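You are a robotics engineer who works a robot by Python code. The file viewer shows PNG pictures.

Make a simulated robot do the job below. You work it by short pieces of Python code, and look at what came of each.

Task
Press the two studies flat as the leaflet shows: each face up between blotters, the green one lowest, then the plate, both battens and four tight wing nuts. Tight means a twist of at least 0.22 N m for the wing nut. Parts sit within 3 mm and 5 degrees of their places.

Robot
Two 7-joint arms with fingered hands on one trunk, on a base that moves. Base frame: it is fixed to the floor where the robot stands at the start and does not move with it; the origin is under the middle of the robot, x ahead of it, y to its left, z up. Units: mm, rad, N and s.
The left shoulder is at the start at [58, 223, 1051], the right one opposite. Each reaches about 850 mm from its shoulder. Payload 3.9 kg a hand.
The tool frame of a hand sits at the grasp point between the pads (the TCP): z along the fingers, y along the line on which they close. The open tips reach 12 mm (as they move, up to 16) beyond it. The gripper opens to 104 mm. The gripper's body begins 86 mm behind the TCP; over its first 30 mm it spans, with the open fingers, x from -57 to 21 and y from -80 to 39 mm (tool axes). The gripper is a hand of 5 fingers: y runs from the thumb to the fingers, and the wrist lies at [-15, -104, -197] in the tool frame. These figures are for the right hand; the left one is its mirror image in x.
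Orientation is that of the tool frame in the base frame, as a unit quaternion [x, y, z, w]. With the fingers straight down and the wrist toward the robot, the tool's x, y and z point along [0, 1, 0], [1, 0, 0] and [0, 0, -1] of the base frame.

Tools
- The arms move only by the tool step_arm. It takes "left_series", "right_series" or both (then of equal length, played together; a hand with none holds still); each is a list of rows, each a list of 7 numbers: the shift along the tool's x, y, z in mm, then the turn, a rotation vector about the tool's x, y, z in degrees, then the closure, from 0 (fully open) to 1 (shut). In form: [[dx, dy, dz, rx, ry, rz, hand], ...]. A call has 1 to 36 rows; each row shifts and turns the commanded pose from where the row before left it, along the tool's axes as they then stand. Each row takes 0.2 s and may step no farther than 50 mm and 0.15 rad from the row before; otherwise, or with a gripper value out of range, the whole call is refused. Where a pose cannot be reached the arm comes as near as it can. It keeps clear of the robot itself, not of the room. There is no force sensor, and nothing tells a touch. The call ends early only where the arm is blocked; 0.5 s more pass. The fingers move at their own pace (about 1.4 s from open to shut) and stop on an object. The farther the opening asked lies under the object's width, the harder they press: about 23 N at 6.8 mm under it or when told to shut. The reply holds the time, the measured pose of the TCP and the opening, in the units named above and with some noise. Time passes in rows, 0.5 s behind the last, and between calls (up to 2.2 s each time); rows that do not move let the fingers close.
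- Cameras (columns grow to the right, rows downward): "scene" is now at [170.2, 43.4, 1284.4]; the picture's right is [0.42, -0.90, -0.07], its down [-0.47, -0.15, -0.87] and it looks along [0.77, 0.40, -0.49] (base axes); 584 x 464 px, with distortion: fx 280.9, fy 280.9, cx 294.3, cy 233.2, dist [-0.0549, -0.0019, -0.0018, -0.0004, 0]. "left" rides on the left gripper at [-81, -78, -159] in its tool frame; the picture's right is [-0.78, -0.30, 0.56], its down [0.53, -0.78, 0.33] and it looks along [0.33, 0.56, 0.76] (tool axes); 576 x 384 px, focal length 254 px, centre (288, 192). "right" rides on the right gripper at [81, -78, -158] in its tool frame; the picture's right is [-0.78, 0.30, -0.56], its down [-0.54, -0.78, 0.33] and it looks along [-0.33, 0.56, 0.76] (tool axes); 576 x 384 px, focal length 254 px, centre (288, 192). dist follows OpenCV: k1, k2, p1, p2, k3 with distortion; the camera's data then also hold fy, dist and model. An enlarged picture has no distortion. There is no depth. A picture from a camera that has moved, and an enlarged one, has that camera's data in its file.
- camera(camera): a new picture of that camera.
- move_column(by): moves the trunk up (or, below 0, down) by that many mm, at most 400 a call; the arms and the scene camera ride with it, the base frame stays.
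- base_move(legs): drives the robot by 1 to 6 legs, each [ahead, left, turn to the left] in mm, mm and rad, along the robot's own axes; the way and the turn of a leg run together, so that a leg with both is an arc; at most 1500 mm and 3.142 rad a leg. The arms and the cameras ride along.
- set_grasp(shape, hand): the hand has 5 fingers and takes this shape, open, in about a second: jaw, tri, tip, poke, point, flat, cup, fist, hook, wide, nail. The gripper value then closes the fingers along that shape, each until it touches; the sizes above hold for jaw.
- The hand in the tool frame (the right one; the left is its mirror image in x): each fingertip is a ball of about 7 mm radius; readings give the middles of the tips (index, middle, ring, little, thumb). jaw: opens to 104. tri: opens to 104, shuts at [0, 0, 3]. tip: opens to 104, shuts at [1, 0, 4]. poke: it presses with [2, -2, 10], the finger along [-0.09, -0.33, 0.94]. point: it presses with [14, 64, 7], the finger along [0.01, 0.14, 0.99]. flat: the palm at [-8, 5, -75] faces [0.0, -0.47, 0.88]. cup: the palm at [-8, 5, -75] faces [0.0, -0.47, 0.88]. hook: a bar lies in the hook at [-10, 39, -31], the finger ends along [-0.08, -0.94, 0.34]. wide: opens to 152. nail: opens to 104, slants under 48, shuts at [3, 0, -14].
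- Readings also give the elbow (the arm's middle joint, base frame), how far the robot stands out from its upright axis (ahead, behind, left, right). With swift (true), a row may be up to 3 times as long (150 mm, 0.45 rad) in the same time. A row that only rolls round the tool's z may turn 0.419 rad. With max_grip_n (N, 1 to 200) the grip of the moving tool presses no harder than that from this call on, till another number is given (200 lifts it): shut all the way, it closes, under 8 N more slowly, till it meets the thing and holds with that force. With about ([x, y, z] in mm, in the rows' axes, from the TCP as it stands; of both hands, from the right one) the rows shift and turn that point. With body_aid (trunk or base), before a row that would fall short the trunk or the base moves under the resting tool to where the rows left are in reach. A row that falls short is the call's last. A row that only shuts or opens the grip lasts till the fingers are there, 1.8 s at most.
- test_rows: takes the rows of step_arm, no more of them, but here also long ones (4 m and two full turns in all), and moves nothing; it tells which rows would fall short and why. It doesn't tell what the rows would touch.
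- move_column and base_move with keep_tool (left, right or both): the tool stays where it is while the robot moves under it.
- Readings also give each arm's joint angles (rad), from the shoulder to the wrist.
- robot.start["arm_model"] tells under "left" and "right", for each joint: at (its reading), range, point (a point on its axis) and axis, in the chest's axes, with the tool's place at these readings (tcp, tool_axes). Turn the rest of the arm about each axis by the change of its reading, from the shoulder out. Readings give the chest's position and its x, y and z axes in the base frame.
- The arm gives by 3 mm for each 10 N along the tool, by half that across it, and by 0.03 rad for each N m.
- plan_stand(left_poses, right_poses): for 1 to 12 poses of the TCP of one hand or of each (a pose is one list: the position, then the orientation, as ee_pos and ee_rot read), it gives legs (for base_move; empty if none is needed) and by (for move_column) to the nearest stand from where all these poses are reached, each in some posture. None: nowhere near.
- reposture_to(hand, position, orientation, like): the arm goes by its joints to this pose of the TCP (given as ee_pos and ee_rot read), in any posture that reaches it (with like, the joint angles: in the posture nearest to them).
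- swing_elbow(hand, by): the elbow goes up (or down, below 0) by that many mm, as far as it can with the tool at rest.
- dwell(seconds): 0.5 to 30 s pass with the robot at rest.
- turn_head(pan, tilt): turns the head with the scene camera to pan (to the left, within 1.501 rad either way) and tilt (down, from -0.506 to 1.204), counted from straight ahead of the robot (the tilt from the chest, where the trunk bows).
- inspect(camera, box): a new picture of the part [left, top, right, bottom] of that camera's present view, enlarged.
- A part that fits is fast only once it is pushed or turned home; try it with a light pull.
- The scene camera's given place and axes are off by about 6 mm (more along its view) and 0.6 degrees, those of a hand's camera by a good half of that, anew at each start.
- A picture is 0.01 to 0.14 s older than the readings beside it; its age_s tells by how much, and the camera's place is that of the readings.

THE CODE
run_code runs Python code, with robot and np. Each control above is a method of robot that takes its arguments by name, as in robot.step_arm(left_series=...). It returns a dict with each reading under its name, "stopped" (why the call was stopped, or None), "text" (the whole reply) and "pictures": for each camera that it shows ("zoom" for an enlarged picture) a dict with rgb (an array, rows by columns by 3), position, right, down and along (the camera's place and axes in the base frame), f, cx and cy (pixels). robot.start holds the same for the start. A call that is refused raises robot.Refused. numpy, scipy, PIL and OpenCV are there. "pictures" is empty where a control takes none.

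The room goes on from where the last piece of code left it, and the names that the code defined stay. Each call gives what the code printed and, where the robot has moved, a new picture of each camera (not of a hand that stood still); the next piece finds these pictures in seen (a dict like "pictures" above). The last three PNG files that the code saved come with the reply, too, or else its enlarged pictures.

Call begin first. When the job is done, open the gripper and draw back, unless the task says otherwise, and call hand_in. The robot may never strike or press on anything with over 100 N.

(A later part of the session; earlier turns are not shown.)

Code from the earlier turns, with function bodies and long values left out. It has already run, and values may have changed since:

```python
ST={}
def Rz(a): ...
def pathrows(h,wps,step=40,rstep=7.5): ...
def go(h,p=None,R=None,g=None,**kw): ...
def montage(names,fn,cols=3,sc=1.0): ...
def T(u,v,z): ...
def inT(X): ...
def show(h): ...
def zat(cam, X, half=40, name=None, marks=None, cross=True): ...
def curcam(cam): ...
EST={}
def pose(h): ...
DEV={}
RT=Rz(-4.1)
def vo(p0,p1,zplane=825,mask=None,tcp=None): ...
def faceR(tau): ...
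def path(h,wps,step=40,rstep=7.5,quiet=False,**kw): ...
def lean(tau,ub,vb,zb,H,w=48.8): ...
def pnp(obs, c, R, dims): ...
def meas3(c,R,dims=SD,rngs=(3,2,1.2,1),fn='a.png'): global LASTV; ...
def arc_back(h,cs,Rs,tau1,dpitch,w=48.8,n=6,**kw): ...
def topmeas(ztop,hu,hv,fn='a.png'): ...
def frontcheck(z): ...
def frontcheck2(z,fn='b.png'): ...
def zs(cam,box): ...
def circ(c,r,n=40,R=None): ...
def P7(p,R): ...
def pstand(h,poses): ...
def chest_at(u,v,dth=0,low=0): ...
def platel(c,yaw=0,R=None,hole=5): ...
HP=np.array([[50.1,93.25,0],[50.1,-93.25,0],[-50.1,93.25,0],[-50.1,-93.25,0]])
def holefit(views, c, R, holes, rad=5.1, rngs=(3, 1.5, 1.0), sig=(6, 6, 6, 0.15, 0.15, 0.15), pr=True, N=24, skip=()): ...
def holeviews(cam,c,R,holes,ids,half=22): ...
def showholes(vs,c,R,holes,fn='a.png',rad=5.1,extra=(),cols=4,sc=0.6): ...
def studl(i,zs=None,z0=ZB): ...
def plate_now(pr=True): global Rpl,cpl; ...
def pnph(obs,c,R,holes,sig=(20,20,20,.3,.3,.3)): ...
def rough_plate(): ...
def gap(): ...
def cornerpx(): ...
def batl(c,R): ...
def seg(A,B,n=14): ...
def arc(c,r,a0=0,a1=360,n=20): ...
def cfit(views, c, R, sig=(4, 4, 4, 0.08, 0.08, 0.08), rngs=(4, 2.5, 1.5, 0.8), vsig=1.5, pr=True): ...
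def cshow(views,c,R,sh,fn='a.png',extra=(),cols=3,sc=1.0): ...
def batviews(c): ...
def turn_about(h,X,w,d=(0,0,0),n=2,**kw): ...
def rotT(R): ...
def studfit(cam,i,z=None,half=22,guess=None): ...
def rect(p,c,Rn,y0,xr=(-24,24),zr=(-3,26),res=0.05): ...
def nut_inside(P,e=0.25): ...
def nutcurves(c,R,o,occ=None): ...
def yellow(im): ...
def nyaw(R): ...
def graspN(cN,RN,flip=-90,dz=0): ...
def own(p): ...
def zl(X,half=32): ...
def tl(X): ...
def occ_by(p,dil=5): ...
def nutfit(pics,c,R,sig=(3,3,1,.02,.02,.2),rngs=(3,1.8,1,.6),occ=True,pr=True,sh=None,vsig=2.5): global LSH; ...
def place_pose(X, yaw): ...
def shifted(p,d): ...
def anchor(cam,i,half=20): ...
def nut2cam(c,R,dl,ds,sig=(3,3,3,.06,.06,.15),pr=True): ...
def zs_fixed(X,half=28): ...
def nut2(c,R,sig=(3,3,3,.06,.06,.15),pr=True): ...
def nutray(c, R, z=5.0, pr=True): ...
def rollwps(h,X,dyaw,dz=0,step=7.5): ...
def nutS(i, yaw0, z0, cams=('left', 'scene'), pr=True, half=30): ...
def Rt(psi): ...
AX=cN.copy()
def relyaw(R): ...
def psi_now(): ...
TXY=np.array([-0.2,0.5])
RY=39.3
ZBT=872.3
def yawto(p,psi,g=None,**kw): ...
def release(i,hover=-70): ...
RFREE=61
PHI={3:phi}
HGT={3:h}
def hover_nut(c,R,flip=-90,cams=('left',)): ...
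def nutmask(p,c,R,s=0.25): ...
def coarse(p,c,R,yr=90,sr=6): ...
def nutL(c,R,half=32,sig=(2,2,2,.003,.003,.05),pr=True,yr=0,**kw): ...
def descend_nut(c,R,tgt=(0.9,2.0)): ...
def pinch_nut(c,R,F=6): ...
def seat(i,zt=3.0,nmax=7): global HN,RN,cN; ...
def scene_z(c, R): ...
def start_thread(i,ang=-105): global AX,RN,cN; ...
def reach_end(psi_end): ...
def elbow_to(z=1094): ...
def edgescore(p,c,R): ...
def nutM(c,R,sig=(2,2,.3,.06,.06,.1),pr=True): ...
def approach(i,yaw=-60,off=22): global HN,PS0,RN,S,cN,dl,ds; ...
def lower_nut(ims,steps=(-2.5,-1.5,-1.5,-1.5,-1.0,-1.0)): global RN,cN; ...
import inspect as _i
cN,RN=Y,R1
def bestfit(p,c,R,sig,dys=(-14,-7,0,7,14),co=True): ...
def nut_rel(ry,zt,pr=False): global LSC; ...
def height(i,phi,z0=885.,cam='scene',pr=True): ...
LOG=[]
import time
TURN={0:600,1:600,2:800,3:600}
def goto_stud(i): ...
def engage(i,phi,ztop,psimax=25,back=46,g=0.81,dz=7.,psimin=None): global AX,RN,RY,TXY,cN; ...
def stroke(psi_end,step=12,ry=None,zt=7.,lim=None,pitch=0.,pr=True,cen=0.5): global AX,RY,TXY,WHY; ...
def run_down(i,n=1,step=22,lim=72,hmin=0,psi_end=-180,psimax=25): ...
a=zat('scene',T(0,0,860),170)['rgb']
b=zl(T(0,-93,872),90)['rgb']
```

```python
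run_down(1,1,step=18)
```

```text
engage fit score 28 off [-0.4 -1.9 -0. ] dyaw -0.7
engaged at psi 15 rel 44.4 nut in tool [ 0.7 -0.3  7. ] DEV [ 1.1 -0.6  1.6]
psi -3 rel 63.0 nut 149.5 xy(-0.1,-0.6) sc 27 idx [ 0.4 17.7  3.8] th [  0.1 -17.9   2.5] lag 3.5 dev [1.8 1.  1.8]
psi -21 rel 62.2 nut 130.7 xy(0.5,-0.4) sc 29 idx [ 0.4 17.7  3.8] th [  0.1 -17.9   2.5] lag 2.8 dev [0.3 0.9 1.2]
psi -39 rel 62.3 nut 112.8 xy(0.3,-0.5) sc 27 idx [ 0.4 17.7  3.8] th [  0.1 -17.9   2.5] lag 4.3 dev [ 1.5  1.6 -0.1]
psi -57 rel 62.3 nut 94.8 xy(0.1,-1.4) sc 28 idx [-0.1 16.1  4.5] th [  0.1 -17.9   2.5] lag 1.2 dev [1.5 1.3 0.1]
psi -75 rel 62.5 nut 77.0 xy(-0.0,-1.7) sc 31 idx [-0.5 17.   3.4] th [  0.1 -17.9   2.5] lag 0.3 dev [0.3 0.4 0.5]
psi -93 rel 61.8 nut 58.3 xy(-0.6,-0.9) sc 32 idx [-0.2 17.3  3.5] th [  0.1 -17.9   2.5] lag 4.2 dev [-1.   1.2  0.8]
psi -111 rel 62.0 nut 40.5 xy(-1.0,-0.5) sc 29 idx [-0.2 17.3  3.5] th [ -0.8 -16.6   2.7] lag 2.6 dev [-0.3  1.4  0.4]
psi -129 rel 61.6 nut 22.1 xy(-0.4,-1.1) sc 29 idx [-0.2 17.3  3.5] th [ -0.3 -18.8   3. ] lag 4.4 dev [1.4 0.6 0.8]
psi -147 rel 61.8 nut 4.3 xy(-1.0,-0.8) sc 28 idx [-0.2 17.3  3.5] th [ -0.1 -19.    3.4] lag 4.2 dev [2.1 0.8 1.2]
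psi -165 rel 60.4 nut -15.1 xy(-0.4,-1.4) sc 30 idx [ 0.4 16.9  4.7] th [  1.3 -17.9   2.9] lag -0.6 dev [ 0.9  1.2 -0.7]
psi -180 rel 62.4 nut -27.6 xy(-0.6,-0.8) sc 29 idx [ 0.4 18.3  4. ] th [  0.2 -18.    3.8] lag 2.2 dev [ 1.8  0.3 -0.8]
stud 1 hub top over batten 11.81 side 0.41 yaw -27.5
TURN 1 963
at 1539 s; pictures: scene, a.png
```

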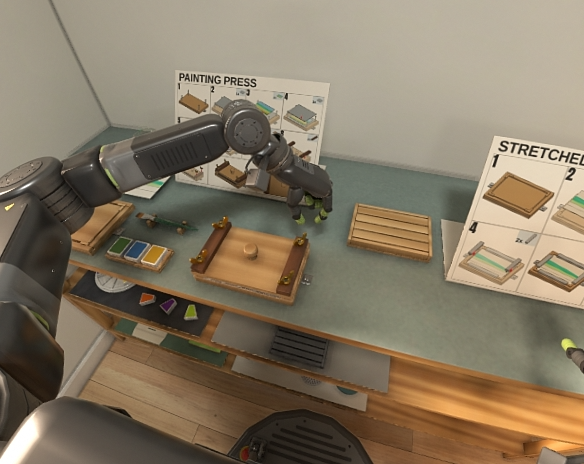

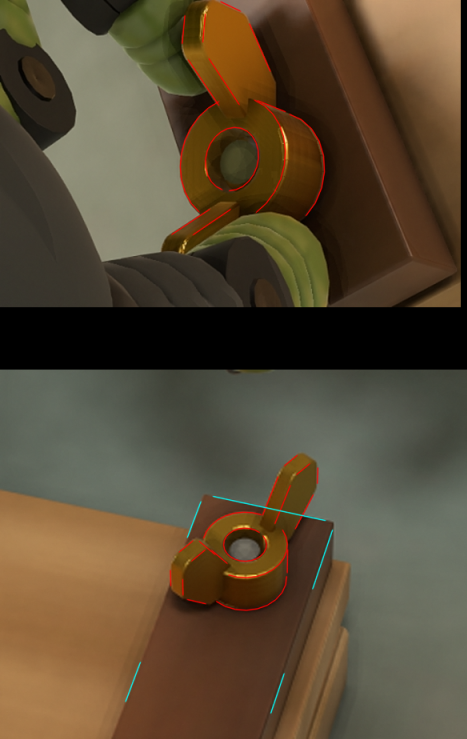

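```python
assert WHY=='end'
im=goto_stud(3)
run_down(3,1,step=22)
```

```text
base [662.4, 414.7, -0.069] chest [649.5, 417.6, 1146.5]
T stand [-440.6 -214.3    0. ]
stud 3 hub top over batten 12.56 side 0.66 yaw -32.1
engage fit score 25 off [-0.1 -0.9  0.1] dyaw 1.2
engaged at psi 15 rel 44.8 nut in tool [-1.5  0.6  7. ] DEV [ 0.4  3.2 -1. ]
psi -7 rel 63.2 nut 146.2 xy(-0.9,0.1) sc 28 idx [ 0.4 18.3  4. ] th [ -1.3 -17.6   2.8] lag -0.7 dev [0.1 3.  1. ]
psi -29 rel 59.3 nut 120.4 xy(0.9,-0.8) sc 25 idx [-0.4 14.2  4.2] th [  0.7 -16.1   2.1] lag -0.8 dev [ 1.6 -0.4  0.6]
psi -51 rel 60.5 nut 99.5 xy(0.1,-0.6) sc 26 idx [ 0.2 15.6  3.4] th [ -1.3 -15.8   2.4] lag 4.3 dev [ 1.1 -0.2  0.8]
psi -73 rel 63.4 nut 80.4 xy(-1.2,-1.8) sc 29 idx [ 0.  16.1  3.9] th [ -2.4 -17.1   2.9] lag -3.1 dev [ 2.2 -0.5 -0.1]
psi -95 rel 64.9 nut 59.9 xy(-1.1,-0.8) sc 29 idx [ 0.  16.1  3.9] th [ -2.4 -17.1   2.9] lag -3.6 dev [1.8 2.6 0.6]
psi -117 rel 64.8 nut 37.9 xy(-1.1,-0.8) sc 29 idx [ 0.  16.1  3.9] th [ -2.4 -17.1   2.9] lag 2.1 dev [2.2 2.4 0.4]
psi -139 rel 64.0 nut 15.1 xy(-0.2,-0.8) sc 28 idx [ 0.  16.1  3.9] th [ -1.8 -17.3   3.2] lag 0.0 dev [ 2.2  1.6 -0.6]
psi -161 rel 64.6 nut -6.4 xy(-0.1,-0.6) sc 29 idx [ 0.6 17.1  2.5] th [ -1.8 -17.3   3.2] lag 0.6 dev [ 3.2  2.4 -0.7]
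psi -180 rel 64.5 nut -25.5 xy(-0.7,-0.9) sc 27 idx [-0.1 16.2  3.9] th [ -1.9 -18.2   3. ] lag 0.9 dev [1.8 0.3 0.4]
stud 3 hub top over batten 12.00 side 0.68 yaw -26.3
TURN 3 775
at 1563 s; pictures: scene, right, left, a.png
```

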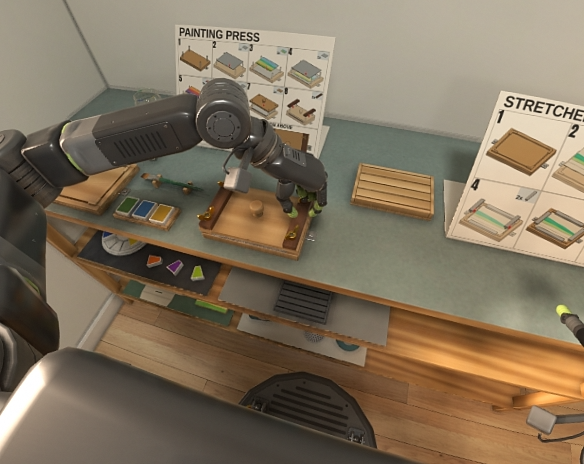

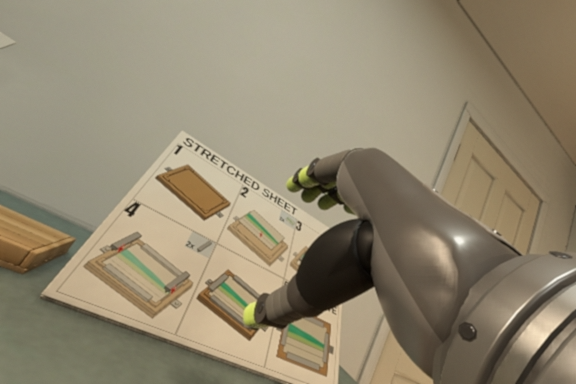

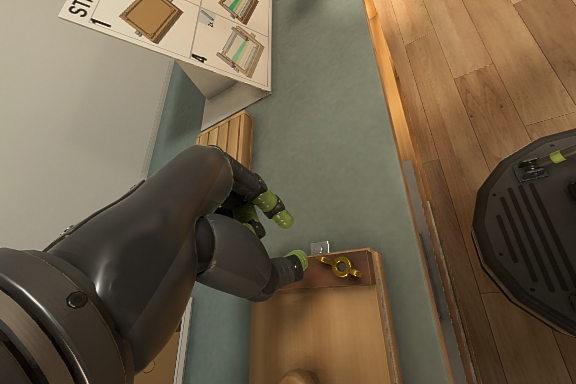

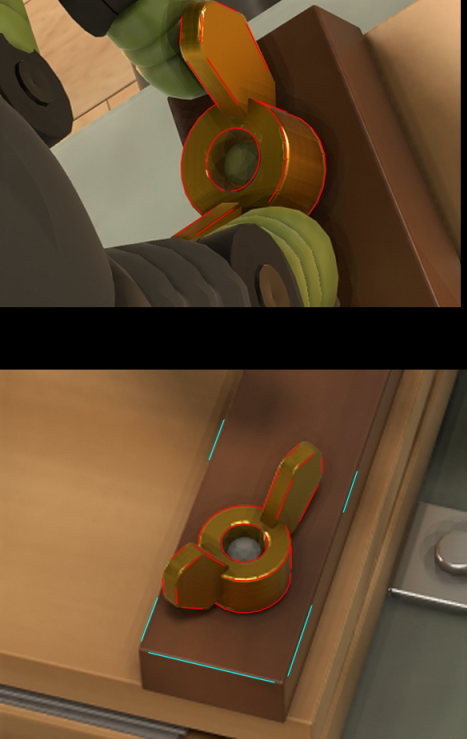

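```python
FL=[]
def fine(psi_end,sub=4.,every=5,dlag=11.,lim=72,base=None,cen=0.5,zt=7.,pr=True):
    # small steps; stops when the wrist lag (mrad) rises over its baseline, or the fingers give
    global TXY,RY,AX,WHY,LAGS,BASE
    ims=[];WHY='end';corr=np.zeros(3);LAGS=[];n=0;buf=[]
    while psi_now()>psi_end+0.5:
        d=max(-sub,psi_end-psi_now())
        w=rollwps('left',AX,d,0);w=[(p+corr,R) for p,R in w];AX=AX+corr;corr=corr*0
        path('left',w,rstep=8,k=0,quiet=True);n+=1;RY=min(RY-d,max(RY,62)) 
        lag=DEV['left'][1][2];BASE=base if base is not None else (np.median(LAGS[-14:]) if len(LAGS)>=3 else 4.)
        LAGS.append(lag);buf.append('%.0f'%lag);ft=np.array(ST['left_fingertips'])
        FL.append((psi_now(),lag,ft[[0,4]],DEV['left'][0],ST['left_joint angles']))
        hot=lag-BASE>dlag or np.linalg.norm(DEV['left'][0][:2])>4.5 or ft[4][0]<-3.2 or ft[0][0]>2.5 or ft[0][1]-ft[4][1]>39.5
        if n%every==0 or hot or psi_now()<=psi_end+0.5:
            RY,t,c,R,im,p=nut_rel(RY,zt);TXY=t[:2];ims.append(im)
            if pr: print('psi %.0f rel %.1f nut %.1f xy(%.1f,%.1f) sc %.0f'%(psi_now(),RY,psi_now()+90+RY,t[0],t[1],LSC),'idx',ft[0],'th',ft[4],'lag',' '.join(buf),'dev',DEV['left'][0].round(1))
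            buf=[]
            corr=cen*(pose('left')[1]@np.array([t[0]+.5,t[1]+.8,0]));corr[2]=0;nn=np.linalg.norm(corr);corr*=min(1,1.0/max(nn,1e-6))
            if RY>lim: WHY='limit';break
            if LSC<16: WHY='fit';break
            if hot: WHY='hot';break
    if WHY!='end': print('STOP:',WHY,'base %.1f'%BASE)
    return ims
def finish(i,ims):
    global PHI
    TURN[i]+=N0-(psi_now()+90+RY)
    phi=release(i);EST.clear();HGT[i],PHI[i],im=height(i,phi,ZBT+max(HGT[i]-.4,10.4));elbow_to();print('TURN',i,round(TURN[i]))
    montage([ims[-1],im],'a.png',sc=.8)
def run_fine(i,psi_end=-180,psimax=25,**kw):
    global N0
    engage(i,PHI[i],ZBT+11.0,psimax=psimax);N0=psi_now()+90+RY
    ims=fine(reach_end(psi_end),**kw)
    if WHY=='end': finish(i,ims)
    else: montage(ims[-3:],'a.png',cols=3)
    return ims
t0=time.time();ims=run_fine(3);print(time.time()-t0)
```

```text
engage fit score 24 off [ 1.7 -0.2  0.1] dyaw -0.6
engaged at psi 19 rel 45.4 nut in tool [-0.6 -0.4  7. ] DEV [-0.3 -0.9 -0.7]
psi -1 rel 63.8 nut 152.9 xy(-1.2,-0.1) sc 27 idx [-0.2 18.4  4.1] th [ -0.7 -19.3   3.2] lag -2 1 -1 4 4 dev [-0.9  0.7  0.7]
psi -21 rel 61.5 nut 130.6 xy(0.2,-0.8) sc 28 idx [ 0.3 17.2  3.7] th [  0.2 -18.8   2.6] lag -1 3 3 4 6 dev [-0.6  0.5 -0.8]
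psi -41 rel 61.4 nut 110.5 xy(-0.2,-0.9) sc 28 idx [ 0.3 17.2  3.7] th [  0.3 -18.3   2.5] lag 6 6 4 1 1 dev [-0.2  0.6 -0.6]
psi -61 rel 62.5 nut 91.6 xy(-0.1,-1.1) sc 29 idx [-0.5 17.2  4.1] th [  0.3 -18.3   2.5] lag -0 -3 2 3 3 dev [-1.1  0.3  1.6]
psi -81 rel 61.9 nut 71.0 xy(-0.4,-1.5) sc 31 idx [-0.2 16.4  3.7] th [  0.3 -18.3   2.5] lag 8 5 4 5 1 dev [-0.9  0.5  0.4]
psi -101 rel 62.4 nut 51.5 xy(-1.1,-1.7) sc 30 idx [-0.2 16.4  3.7] th [ -0.2 -18.3   2.8] lag 1 9 2 -0 3 dev [-1.6  1.1  1.5]
psi -121 rel 61.8 nut 30.8 xy(-0.1,-1.6) sc 31 idx [-0.3 16.1  3.7] th [ -0.3 -17.9   3.2] lag 6 1 -1 3 -0 dev [-1.8 -0.7  1.5]
psi -141 rel 61.5 nut 10.5 xy(0.9,-1.0) sc 30 idx [ 0.5 17.1  3.9] th [ -0.1 -18.2   2.1] lag 2 3 2 6 9 dev [-2.6  1.5  0.2]
psi -161 rel 62.0 nut -8.9 xy(0.5,-1.7) sc 29 idx [ 0.5 17.1  3.9] th [  0.2 -18.    3.2] lag 2 1 5 2 2 dev [-1.1  1.7 -0.3]
psi -180 rel 61.6 nut -28.4 xy(-0.8,-1.5) sc 28 idx [ 0.1 17.5  4.5] th [  0.  -17.4   2.6] lag 2 3 -1 1 5 dev [-1.2  1.8  1.7]
stud 3 hub top over batten 11.39 side 0.69 yaw -28.8
TURN 3 958
144.29631209373474
at 1609 s; pictures: scene, a.png
```

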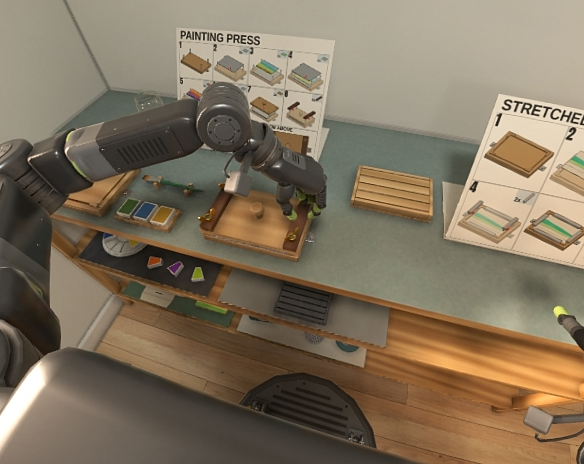

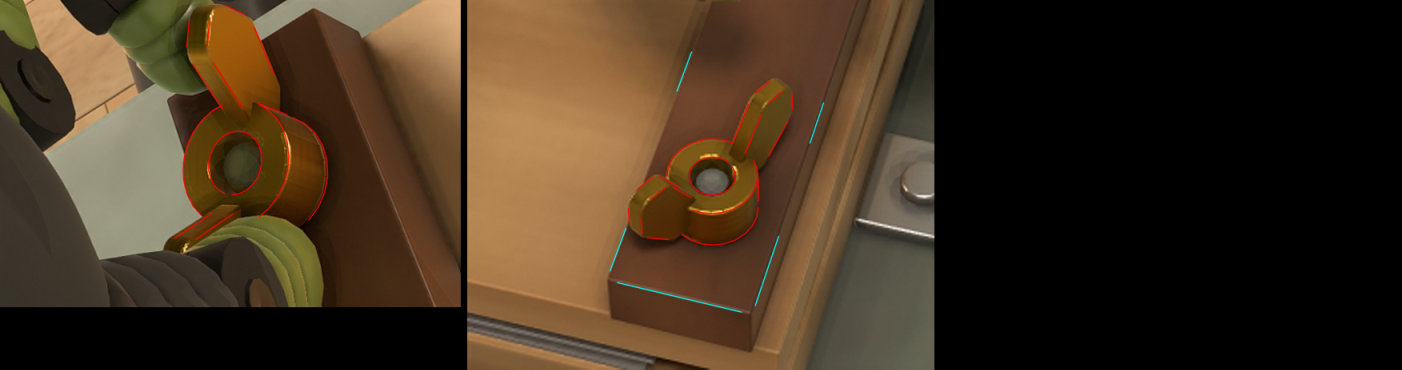

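```python
ims=run_fine(3)
```

```text
engage fit score 26 off [0.9 0.1 0. ] dyaw -0.2
engaged at psi 17 rel 44.2 nut in tool [-2.3 -0.6  7. ] DEV [-0.5  2.   1.3]
psi -3 rel 62.7 nut 149.7 xy(-0.7,0.3) sc 28 idx [ 0.1 17.5  4.5] th [  0.  -17.9   3.6] lag 0 -2 -2 0 -2 dev [-1.   0.8  1.7]
psi -23 rel 61.2 nut 128.2 xy(-0.4,-0.1) sc 27 idx [ 0.1 17.5  4.5] th [  0.  -17.9   3.6] lag -5 4 5 4 3 dev [-1.6  1.2  1. ]
psi -43 rel 61.5 nut 108.5 xy(-0.1,-1.2) sc 28 idx [ 0.1 17.5  4.5] th [  0.2 -17.9   3.4] lag 0 0 -1 -1 -3 dev [-0.8 -0.4  0.6]
psi -63 rel 62.4 nut 89.4 xy(-1.0,-1.3) sc 30 idx [ 0.5 16.5  3.5] th [ -0.9 -18.    2.7] lag 6 -2 3 -3 3 dev [-0.3  0.8  2.1]
psi -83 rel 62.9 nut 69.9 xy(-0.7,-2.3) sc 31 idx [-0.5 16.9  3.9] th [ -0.3 -18.8   3.7] lag -0 3 2 4 3 dev [-1.  -1.4  1.4]
psi -103 rel 61.8 nut 48.8 xy(0.7,-1.8) sc 31 idx [ 0.3 17.2  4.1] th [ -0.2 -18.2   2.8] lag -1 -1 -3 -0 1 dev [-1.4 -0.3 -0. ]
psi -123 rel 61.8 nut 28.8 xy(-0.1,-1.4) sc 30 idx [-1.4 17.   4.5] th [ -0.1 -18.2   2.9] lag -2 -2 -4 -1 0 dev [-2.  -0.9 -0.3]
psi -143 rel 62.9 nut 9.9 xy(-0.1,-1.7) sc 28 idx [-0.3 16.4  3.6] th [ -0.1 -17.5   2. ] lag -4 -1 1 -1 4 dev [-1.1  0.   0.6]
psi -163 rel 62.9 nut -10.1 xy(-0.3,-1.2) sc 29 idx [-0.3 16.4  3.6] th [ -0.9 -17.8   2.5] lag -2 3 3 0 0 dev [-1.1  0.4 -0.6]
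psi -180 rel 61.8 nut -28.2 xy(-0.3,-1.1) sc 29 idx [-0.3 16.4  3.6] th [ -0.4 -17.6   3.3] lag 0 3 -2 0 4 dev [-0.6  0.1  0.9]
stud 3 hub top over batten 10.84 side 0.71 yaw -28.2
TURN 3 1138
at 1654 s; pictures: scene, a.png
```

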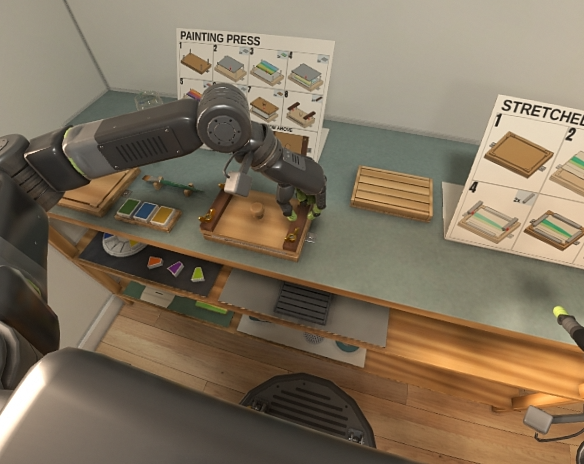

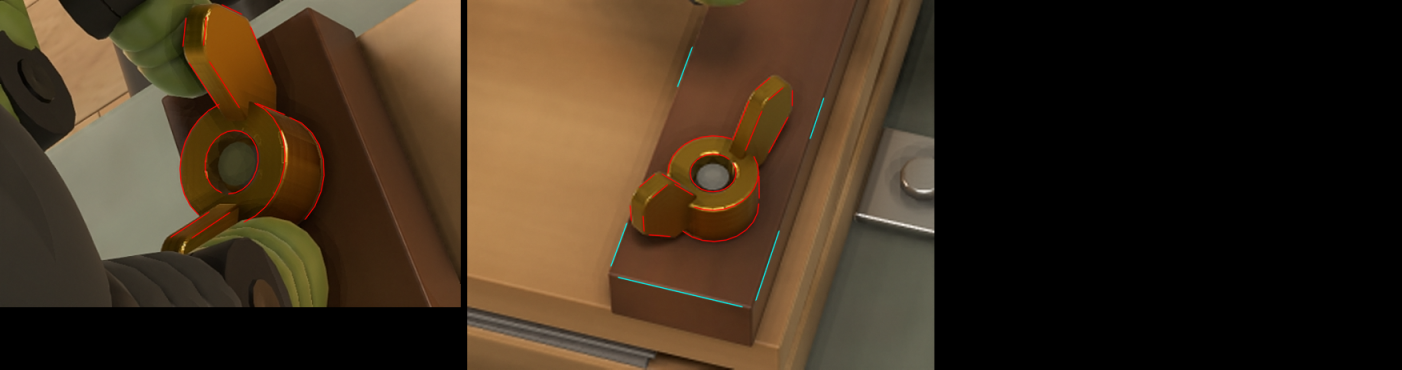

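```python
im=goto_stud(1);ims=run_fine(1,sub=5,every=5)
```

```text
base [693.1, 418.8, -0.072] chest [677.2, 417.9, 1151.6]
T stand [-410.3 -208.     0. ]
stud 1 hub top over batten 11.77 side 0.40 yaw -27.4
engage fit score 26 off [ 2.3 -0.7  0. ] dyaw -0.7
engaged at psi 18 rel 44.7 nut in tool [-0.4 -0.8  7.1] DEV [-1.5 -1.4  2.6]
psi -7 rel 63.2 nut 146.1 xy(-0.6,-1.1) sc 28 idx [ 0.7 17.3  4.4] th [ -0.4 -17.6   3.3] lag 0 2 -1 1 2 dev [-1.3 -0.8  1.3]
psi -32 rel 59.4 nut 117.2 xy(-0.4,-1.5) sc 25 idx [ 0.1 14.6  4.8] th [ -0.7 -15.6   1.8] lag -5 1 0 -1 2 dev [-2.2  0.2  1.2]
psi -57 rel 59.5 nut 92.4 xy(-0.3,-2.3) sc 25 idx [ 0.1 14.6  4.8] th [ -0.2 -17.4   2.9] lag 3 3 -4 -1 -1 dev [-1.4 -0.   1.3]
psi -82 rel 59.4 nut 67.2 xy(0.3,-1.8) sc 29 idx [ 0.2 14.9  4.6] th [ -0.6 -16.2   3.1] lag 0 2 0 3 1 dev [-1.8  0.8  0.9]
psi -107 rel 60.1 nut 42.9 xy(0.4,-1.7) sc 25 idx [-0.6 14.2  4.4] th [ -0.6 -16.2   3.1] lag -0 -3 -0 3 7 dev [-1.6  0.5  0.7]
psi -132 rel 61.2 nut 19.0 xy(-1.1,-2.4) sc 24 idx [-0.4 15.2  3.9] th [ -0.9 -15.5   2.8] lag -4 -1 2 -4 -3 dev [-2.3  0.3  2.2]
psi -157 rel 61.4 nut -5.7 xy(0.1,-2.2) sc 26 idx [ 0.2 16.6  3.7] th [  0.1 -15.8   2.6] lag 4 -4 -3 1 -1 dev [-2.2  0.9  1.2]
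psi -180 rel 62.0 nut -28.0 xy(0.2,-1.3) sc 30 idx [ 0.7 17.7  4.2] th [  0.1 -15.8   2.6] lag 4 3 -2 1 4 dev [-0.8  0.9  0.2]
stud 1 hub top over batten 11.24 side 0.44 yaw -28.7
TURN 1 1143
at 1693 s; pictures: scene, right, left, a.png
```

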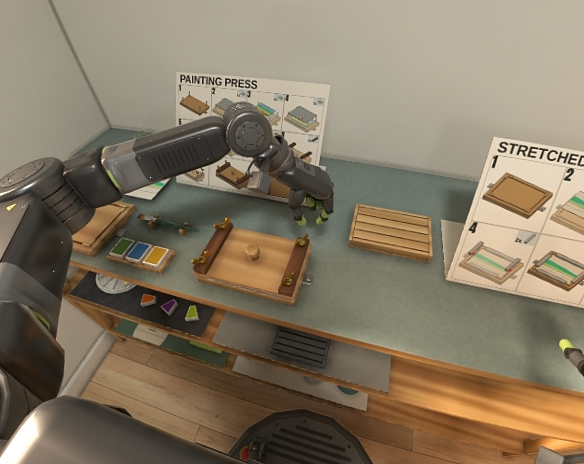

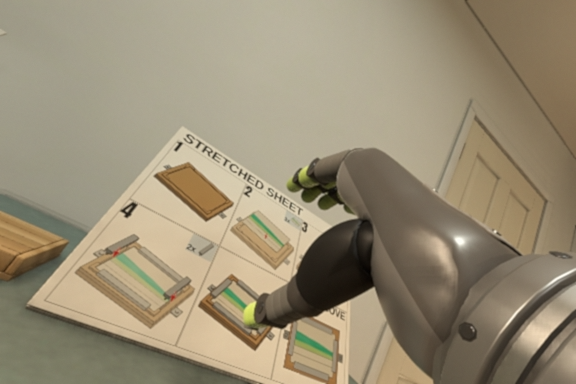

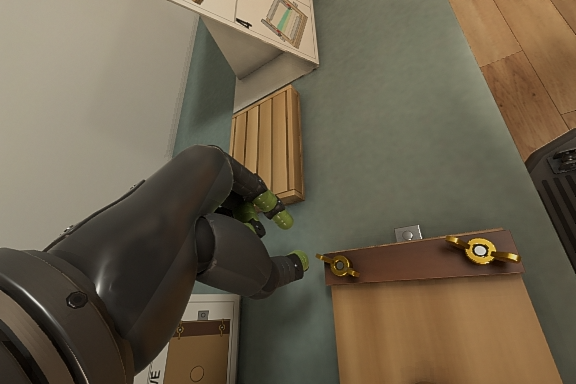

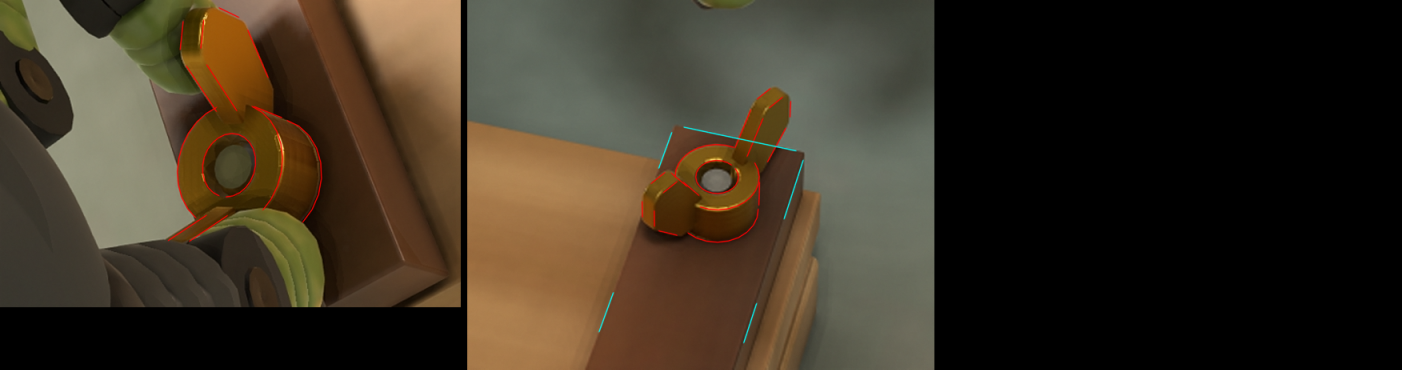

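```python
im=goto_stud(0);ims=run_fine(0,sub=5,every=5)
```

```text
base [701.4, 595.0, -0.077] chest [689.2, 596.4, 1150.2]
T stand [-414.6  -31.7    0. ]
stud 0 hub top over batten 11.13 side 0.41 yaw -32.4
engage fit score 26 off [-0.9  1.2 -0.1] dyaw -1.1
engaged at psi 13 rel 45.4 nut in tool [-1.6  0.4  7. ] DEV [ 0.8 -0.7 -0. ]
psi -12 rel 50.7 nut 128.2 xy(-0.9,-1.8) sc 16 idx [-0.9 12.1  3.3] th [-1.7 -8.7  1.8] lag -2 8 4 -1 3 dev [ 2.8 -2.   2.2]
psi -37 rel 60.6 nut 113.1 xy(0.5,-0.1) sc 29 idx [-0.3 16.8  3.8] th [ -0.1 -18.4   3.4] lag 4 6 7 7 -0 dev [ 2.2 -1.3  0.2]
psi -62 rel 60.7 nut 88.2 xy(0.6,-0.9) sc 31 idx [-0.8 15.4  4.5] th [ -0.1 -18.4   3.4] lag 0 2 7 1 -2 dev [ 1.4 -1.8  0.5]
psi -87 rel 60.1 nut 62.6 xy(1.4,-1.6) sc 28 idx [ 0.5 18.1  2.8] th [ -0.1 -18.4   3.4] lag -0 2 3 -4 -0 dev [-0.2 -2.6 -0.9]
psi -112 rel 61.4 nut 39.0 xy(0.3,-2.1) sc 29 idx [ 0.3 16.3  4.3] th [  0.  -18.4   2.9] lag -1 -0 0 0 2 dev [-0.1 -1.6 -0.5]
psi -137 rel 63.3 nut 15.8 xy(-0.1,-1.8) sc 28 idx [ 0.4 16.7  4.1] th [ -0.2 -17.6   2.9] lag 2 4 2 1 4 dev [-0.8 -2.9 -0.2]
psi -162 rel 61.3 nut -11.2 xy(-0.5,0.2) sc 29 idx [ 0.2 17.2  2.4] th [  0.1 -17.9   3. ] lag 5 1 2 2 7 dev [ 2.4 -2.5 -0.8]
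psi -180 rel 61.9 nut -28.1 xy(0.1,-0.7) sc 29 idx [ 0.4 17.3  4.1] th [  1.  -18.5   2.3] lag -1 -2 -1 4 dev [ 0.6 -1.9 -0. ]
stud 0 hub top over batten 10.65 side 0.44 yaw -28.1
TURN 0 1136
at 1736 s; pictures: scene, right, left, a.png
```

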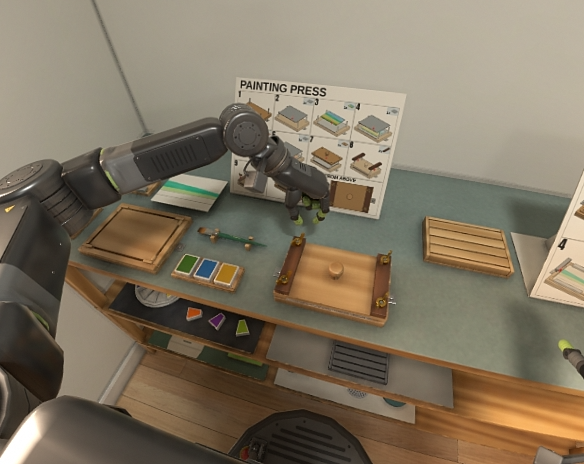

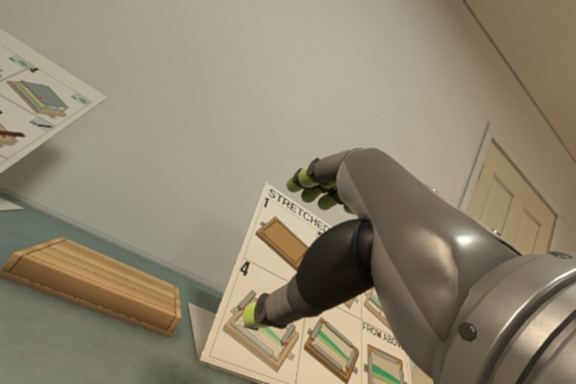

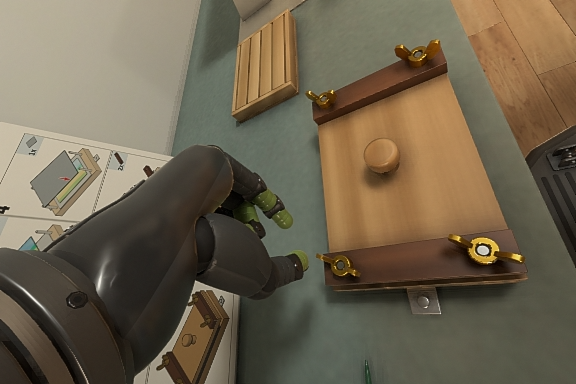

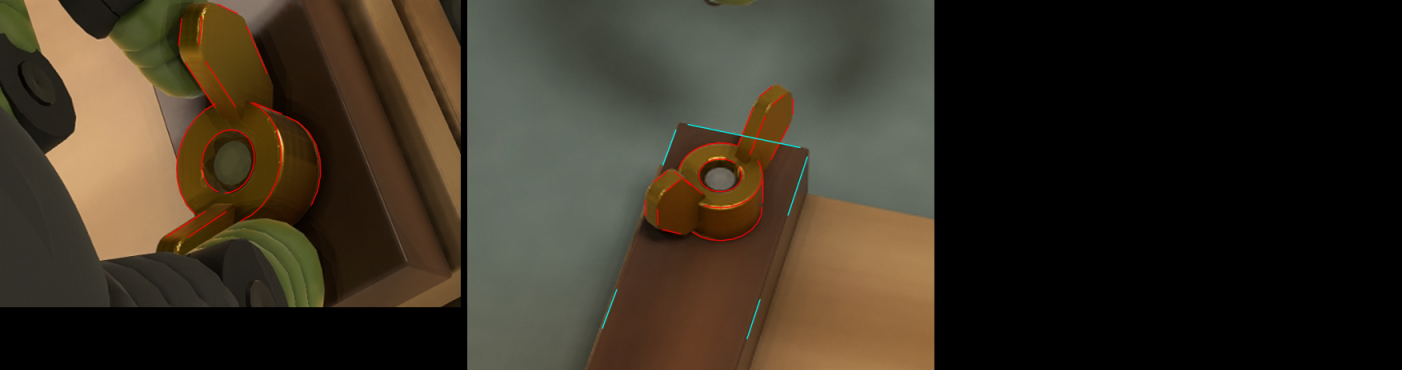

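```python
im=goto_stud(2);ims=run_fine(2,sub=5,every=5)
```

```text
base [675.3, 609.1, -0.072] chest [661.1, 607.9, 1150.8]
T stand [-441.7  -19.5    0. ]
stud 2 hub top over batten 11.10 side 0.50 yaw -30.1
engage fit score 28 off [ 1.3 -2.8 -0. ] dyaw -0.5
engaged at psi 15 rel 44.1 nut in tool [0.3 0.1 7.1] DEV [ 0.1 -0.   1.9]
psi -10 rel 58.9 nut 139.2 xy(1.4,-0.5) sc 29 idx [-0.3 16.6  3.8] th [ -0.9 -17.7   2.9] lag 2 3 2 0 2 dev [-0.8  1.4  0.4]
psi -35 rel 62.4 nut 117.7 xy(0.6,-1.2) sc 28 idx [-0.3 16.2  4. ] th [ -0.9 -17.7   2.9] lag -1 -1 4 1 4 dev [-1.1  0.2  0.6]
psi -60 rel 62.6 nut 92.9 xy(0.1,-1.7) sc 29 idx [ 0.  16.1  4.1] th [ -0.9 -17.7   2.9] lag 5 4 7 6 -2 dev [0.8 0.5 0.5]
psi -85 rel 61.3 nut 66.6 xy(1.0,-1.6) sc 31 idx [-0.4 17.   3.8] th [  0.3 -16.9   2.9] lag 4 4 -2 -1 1 dev [-1.9  0.3  1.2]
psi -110 rel 64.0 nut 44.3 xy(-0.3,-1.6) sc 30 idx [-0.1 17.1  5.3] th [ -0.7 -16.9   2.8] lag 4 -1 2 2 2 dev [-1.6  0.3  1.2]
psi -135 rel 64.5 nut 19.8 xy(-1.3,-0.4) sc 29 idx [-0.5 17.1  3.7] th [ -1.5 -17.    3.3] lag 3 -3 -0 4 4 dev [0.1 0.2 1.3]
psi -160 rel 63.8 nut -5.8 xy(-0.4,-1.9) sc 28 idx [ 0.1 16.5  3.8] th [ -0.7 -18.4   2.6] lag 7 6 8 -1 1 dev [-1.7  1.3 -0.8]
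psi -180 rel 63.8 nut -25.9 xy(-1.1,-1.4) sc 29 idx [ 0.1 16.5  3.8] th [ -0.7 -18.4   2.6] lag 7 5 4 4 dev [-1.  -1.1  1.4]
stud 2 hub top over batten 10.54 side 0.62 yaw -25.4
TURN 2 975
at 1775 s; pictures: scene, right, left, a.png
```

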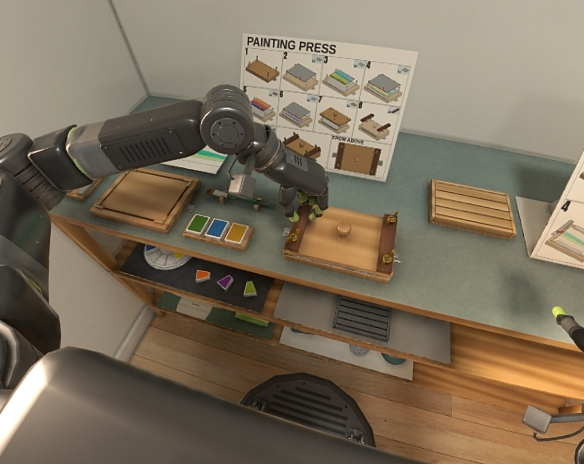

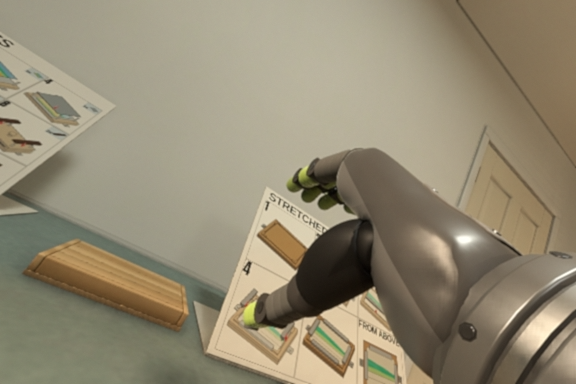

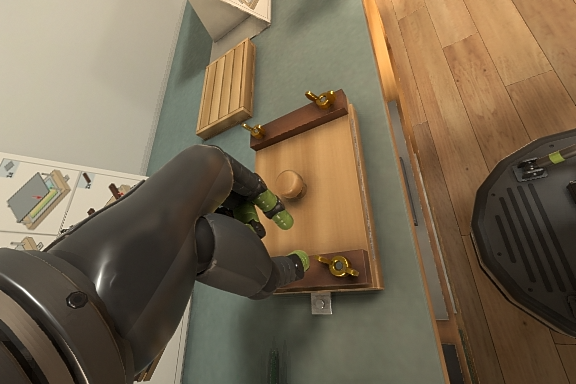

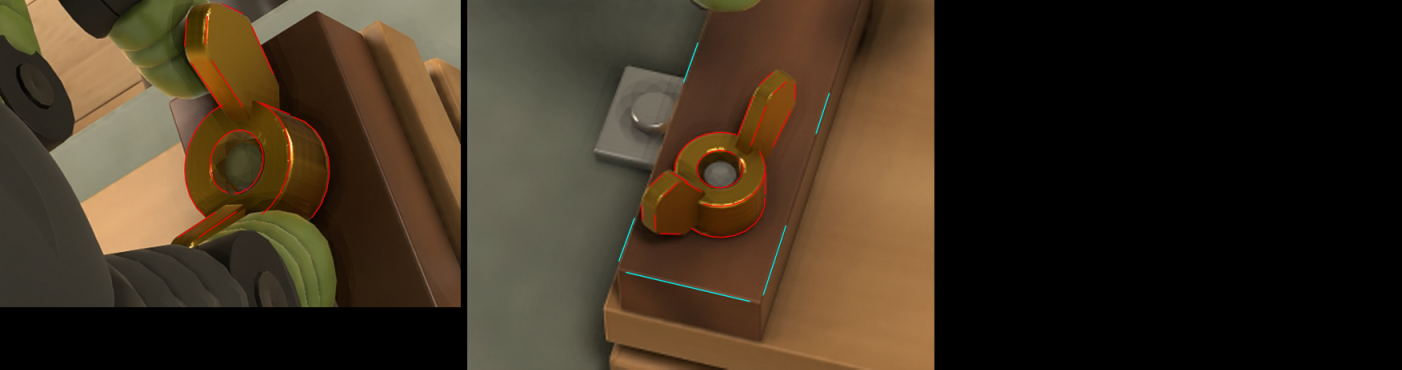

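```python
ims=run_fine(2,sub=4,every=5)
```

```text
engage fit score 25 off [ 2.8 -2.6 -0.1] dyaw -0.5
engaged at psi 20 rel 44.5 nut in tool [-0.4 -2.   7.1] DEV [-0.5  1.3  2.8]
psi 0 rel 63.2 nut 153.2 xy(-0.2,-2.5) sc 29 idx [-0.2 18.4  5.2] th [  0.  -18.    2.8] lag -3 -4 3 -2 -2 dev [-0.5  1.2  2.6]
psi -20 rel 61.3 nut 131.3 xy(0.2,-2.6) sc 27 idx [ 0.4 15.3  3.6] th [ -0.1 -17.7   2.5] lag -4 5 3 -3 -1 dev [0.1 0.5 2.4]
psi -40 rel 61.4 nut 111.5 xy(-0.7,-0.6) sc 29 idx [-0.9 16.9  4.1] th [  0.3 -18.    3.1] lag -2 -1 -2 -1 -1 dev [-0.4  2.6  1.9]
psi -60 rel 59.2 nut 89.3 xy(0.6,-2.2) sc 31 idx [-0.4 16.2  3.7] th [  0.3 -18.    3.1] lag -4 -3 4 1 3 dev [-0.7 -0.3  1.3]
psi -80 rel 62.1 nut 72.2 xy(0.1,-2.2) sc 30 idx [ 0.2 17.5  3.8] th [  0.3 -18.    3.1] lag 3 2 1 -2 2 dev [-0.4  0.8  2.4]
psi -100 rel 62.6 nut 52.6 xy(-0.5,-2.7) sc 28 idx [ 0.2 17.5  3.8] th [ -0.1 -18.    2.9] lag -2 4 -1 -1 -4 dev [-1.  -0.4  2.6]
psi -120 rel 60.3 nut 30.4 xy(0.3,-2.3) sc 29 idx [ 0.2 17.5  3.8] th [ -0.1 -18.    2.9] lag -5 1 -3 -4 -1 dev [-0.7 -0.4  1.8]
psi -140 rel 61.8 nut 11.8 xy(-0.1,-2.2) sc 29 idx [-0.3 16.9  4.3] th [ -0.1 -18.    2.9] lag -0 -7 -2 -0 -4 dev [-2.1  0.1  2.2]
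psi -160 rel 62.8 nut -7.2 xy(-0.8,-2.7) sc 30 idx [-0.3 16.9  4.3] th [  0.1 -18.1   3.4] lag -0 1 -5 -0 3 dev [-2.3 -0.8  2. ]
psi -180 rel 61.4 nut -28.6 xy(-0.2,-2.3) sc 29 idx [-0.3 16.9  4.3] th [  0.1 -18.1   3.4] lag 4 -2 0 -2 1 dev [-2.6  0.2  1.8]
stud 2 hub top over batten 10.01 side 0.52 yaw -28.2
TURN 2 1158
at 1817 s; pictures: scene, a.png
```

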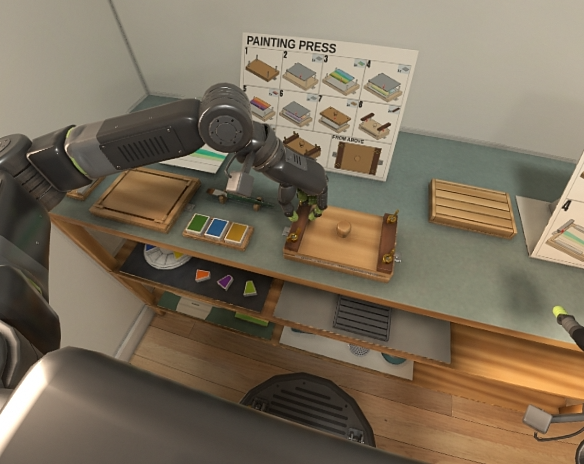

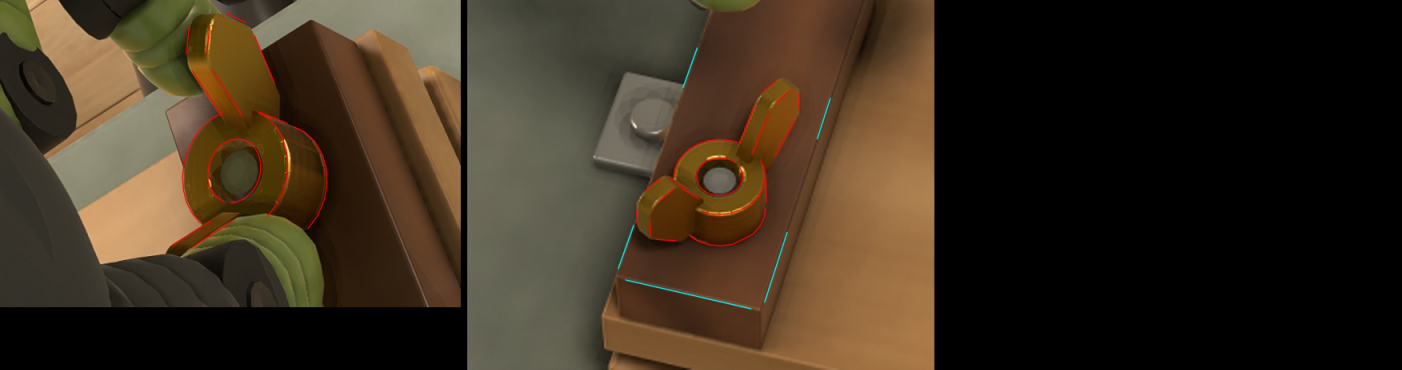

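```python
src=_i.getsource(fine).replace("np.median(LAGS[-14:])","np.median(LAGS[:9])")
exec(src)
ims=run_fine(2,sub=4,every=4)
```

```text
engage fit score 26 off [-0.4  0.1  0. ] dyaw -0.3
engaged at psi 18 rel 43.0 nut in tool [-1.5  0.1  7. ] DEV [ 0.7 -0.6 -0.7]
psi 2 rel 59.5 nut 151.0 xy(-0.9,-1.2) sc 30 idx [ 0.  17.   3.3] th [  0.1 -18.1   3.4] lag 2 -2 6 5 dev [ 2.2 -1.3  2.2]
psi -14 rel 61.2 nut 136.8 xy(-0.4,-1.3) sc 28 idx [ 0.  17.   3.3] th [  1.4 -17.7   3.3] lag 7 3 0 3 dev [ 2.3  0.3 -0.2]
psi -30 rel 61.8 nut 121.4 xy(-0.4,-1.1) sc 28 idx [-0.2 16.8  4. ] th [  0.4 -17.4   2.7] lag 5 3 5 7 dev [ 1.  -1.   2.2]
psi -46 rel 61.5 nut 105.0 xy(-0.3,-0.9) sc 30 idx [-0.2 16.8  4. ] th [  0.1 -18.7   2.9] lag 7 2 2 1 dev [ 1.9 -1.2  1.2]
psi -62 rel 61.9 nut 89.4 xy(-0.3,-1.1) sc 31 idx [ 0.4 16.7  4.3] th [  0.1 -18.7   2.9] lag 3 6 6 6 dev [ 0.9 -0.   0.1]
psi -78 rel 62.4 nut 73.9 xy(0.3,-1.6) sc 31 idx [-0.4 18.6  4. ] th [  0.1 -18.7   2.9] lag 6 5 7 4 dev [ 1.3 -0.9 -0.1]
psi -94 rel 62.4 nut 57.9 xy(-0.2,-1.9) sc 30 idx [ 0.2 17.5  4. ] th [  0.1 -18.7   2.9] lag 2 -0 9 3 dev [1.1 0.6 0.7]
psi -110 rel 62.5 nut 42.0 xy(-0.3,-2.3) sc 30 idx [ 0.2 17.5  4. ] th [  0.1 -18.7   2.9] lag 7 6 9 3 dev [ 1.6 -1.2  0.6]
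psi -126 rel 61.7 nut 25.3 xy(-0.4,-1.9) sc 29 idx [ 0.2 17.5  4. ] th [  0.1 -18.7   2.9] lag -1 3 3 1 dev [ 0.6 -0.6  1.4]
psi -142 rel 61.7 nut 9.2 xy(-0.8,-2.5) sc 29 idx [ 0.3 16.8  4.3] th [  0.1 -18.7   2.9] lag 4 5 6 2 dev [ 0.6 -1.6  0.8]
psi -158 rel 62.5 nut -5.9 xy(-0.6,-2.1) sc 30 idx [ 0.  17.1  3.4] th [  0.1 -18.7   2.9] lag 2 2 -2 7 dev [ 0.6 -1.8  1.3]
psi -174 rel 62.7 nut -21.8 xy(-0.4,-2.0) sc 28 idx [ 0.  17.1  3.4] th [  0.1 -18.7   2.9] lag 6 9 7 9 dev [ 0.2 -2.2  0.1]
psi -180 rel 62.0 nut -28.0 xy(-0.4,-1.6) sc 26 idx [ 0.  17.1  3.4] th [  0.1 -18.7   2.9] lag 8 4 dev [ 1.5 -2.2  1.9]
stud 2 hub top over batten 9.50 side 0.65 yaw -28.7
TURN 2 1337
at 1858 s; pictures: scene, left, a.png
```

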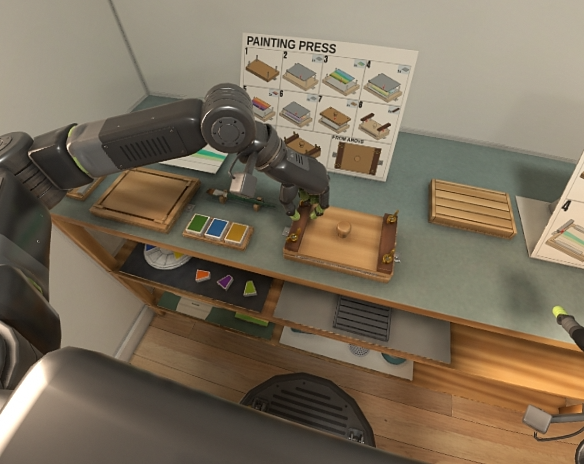

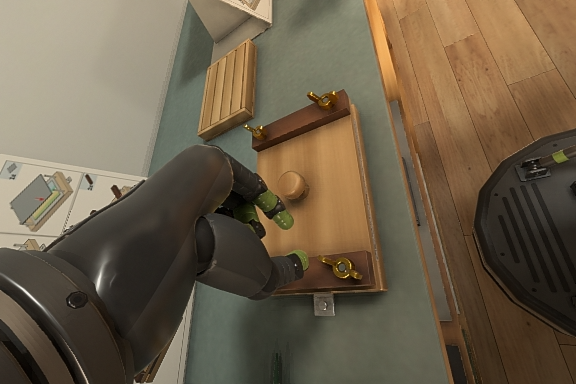

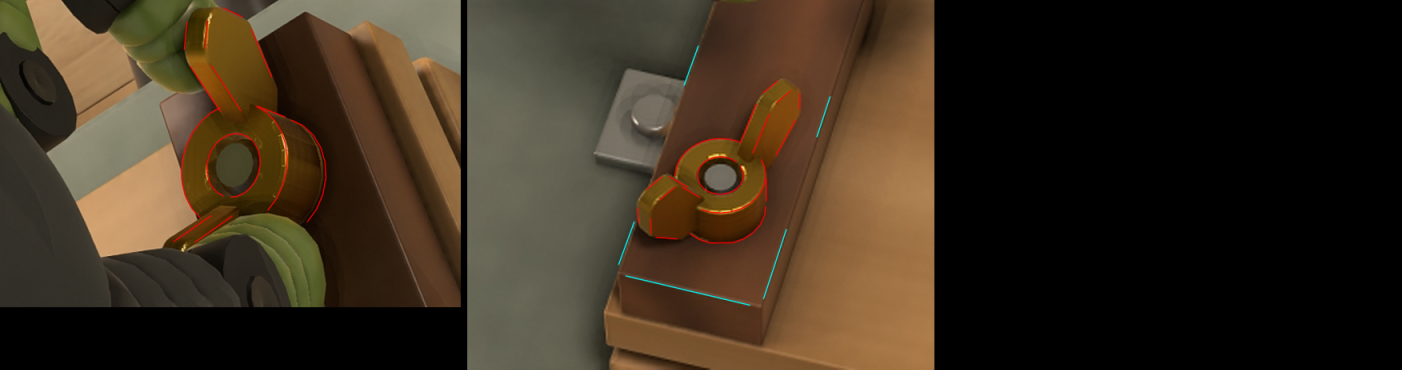

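```python
EST.clear();RPARK=pose('right');show('right')
p,R=pose('right')
w=[(T(-150,-330,975),R,0.6),(T(-160,-230,960),Rz(35)@R,0.6),(T(-160,-230,900),Rz(35)@R,0.6)]
print(robot.test_rows(right_series=pathrows('right',w,30,7)[0])['text'])
```

```text
right T [ -89.3 -359.8  981.5] x [-0.001  1.     0.007] y [ 0.356 -0.006  0.934] z [ 0.934  0.004 -0.356] open 92.0 q [-0.83  0.63  0.35  2.44 -1.73 -0.38  2.37] elb [-604. -440.  969.]
right hand would fall short: row 3 (row 3: joint 4 at its end (1 is at the shoulder); short by 13.0 mm and 0.0 rad; another posture of the arm reaches the last pose; with body_aid the robot looks for a place from which the rows are in reach)
right fingertips at the last pose, as now bent (base frame): [[958.0, 396.0, 949.0], [966.0, 381.0, 948.0], [972.0, 364.0, 950.0], [966.0, 343.0, 956.0], [927.0, 371.0, 849.0]]
at 1858 s; pictures: scene
```

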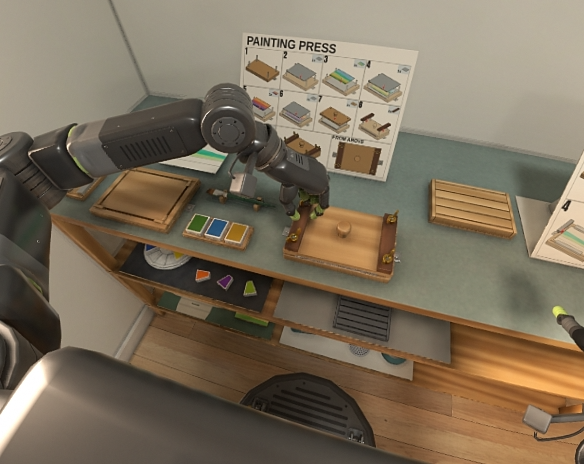

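```python
for tgt,a in [((-110,-260,905),35),((-110,-240,905),30),((-120,-280,905),40),((-100,-220,905),25)]:
    w=[(T(-100,-350,930),R,0.6),(T(*tgt),Rz(a)@R,0.6)]
    print(tgt,a,robot.test_rows(right_series=pathrows('right',w,30,7)[0])['text'][:230])
```

```text
(-110, -260, 905) 35 every row is in reach
right fingertips at the last pose, as now bent (base frame): [[1006.0, 362.0, 954.0], [1014.0, 347.0, 953.0], [1020.0, 331.0, 955.0], [1014.0, 310.0, 961.0], [974.0, 337.0, 854.0]]
(-110, -240, 905) 30 every row is in reach
right fingertips at the last pose, as now bent (base frame): [[1008.0, 380.0, 954.0], [1016.0, 365.0, 953.0], [1020.0, 348.0, 955.0], [1012.0, 327.0, 961.0], [975.0, 358.0, 853.0]]
(-120, -280, 905) 40 every row is in reach
right fingertips at the last pose, as now bent (base frame): [[993.0, 344.0, 954.0], [1002.0, 330.0, 953.0], [1010.0, 314.0, 955.0], [1006.0, 293.0, 961.0], [964.0, 316.0, 853.0]]
(-100, -220, 905) 25 every row is in reach
right fingertips at the last pose, as now bent (base frame): [[1021.0, 398.0, 954.0], [1027.0, 382.0, 953.0], [1030.0, 365.0, 955.0], [1021.0, 345.0, 961.0], [986.0, 379.0, 854.0]]
at 1858 s; pictures: scene
```

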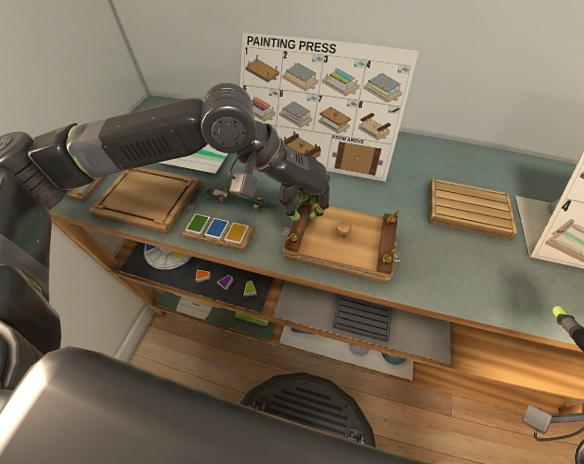

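```python
path('right',[(T(-100,-350,930),R,0.6),(T(-110,-240,900),Rz(30)@R,0.6)],step=25,rstep=6)
def side(ids=(3,1,2,0),half=24):
    ims=[zat('right',T(*HP[i][:2],878),half)['rgb'] for i in ids];montage(ims,'a.png',cols=2)
side();print(inT(curcam('right')['position']))
```

```text
right T [-110.4 -241.1  898.4] x [-0.503  0.864  0.006] y [0.311 0.174 0.934] z [ 0.807  0.472 -0.356] open 61.8 q [-0.63  1.11 -0.26  2.18 -2.23 -0.78  2.86] elb [-496. -537. 1023.]
[-302.785 -259.187  882.298]
at 1861 s; pictures: scene, right, a.png
```

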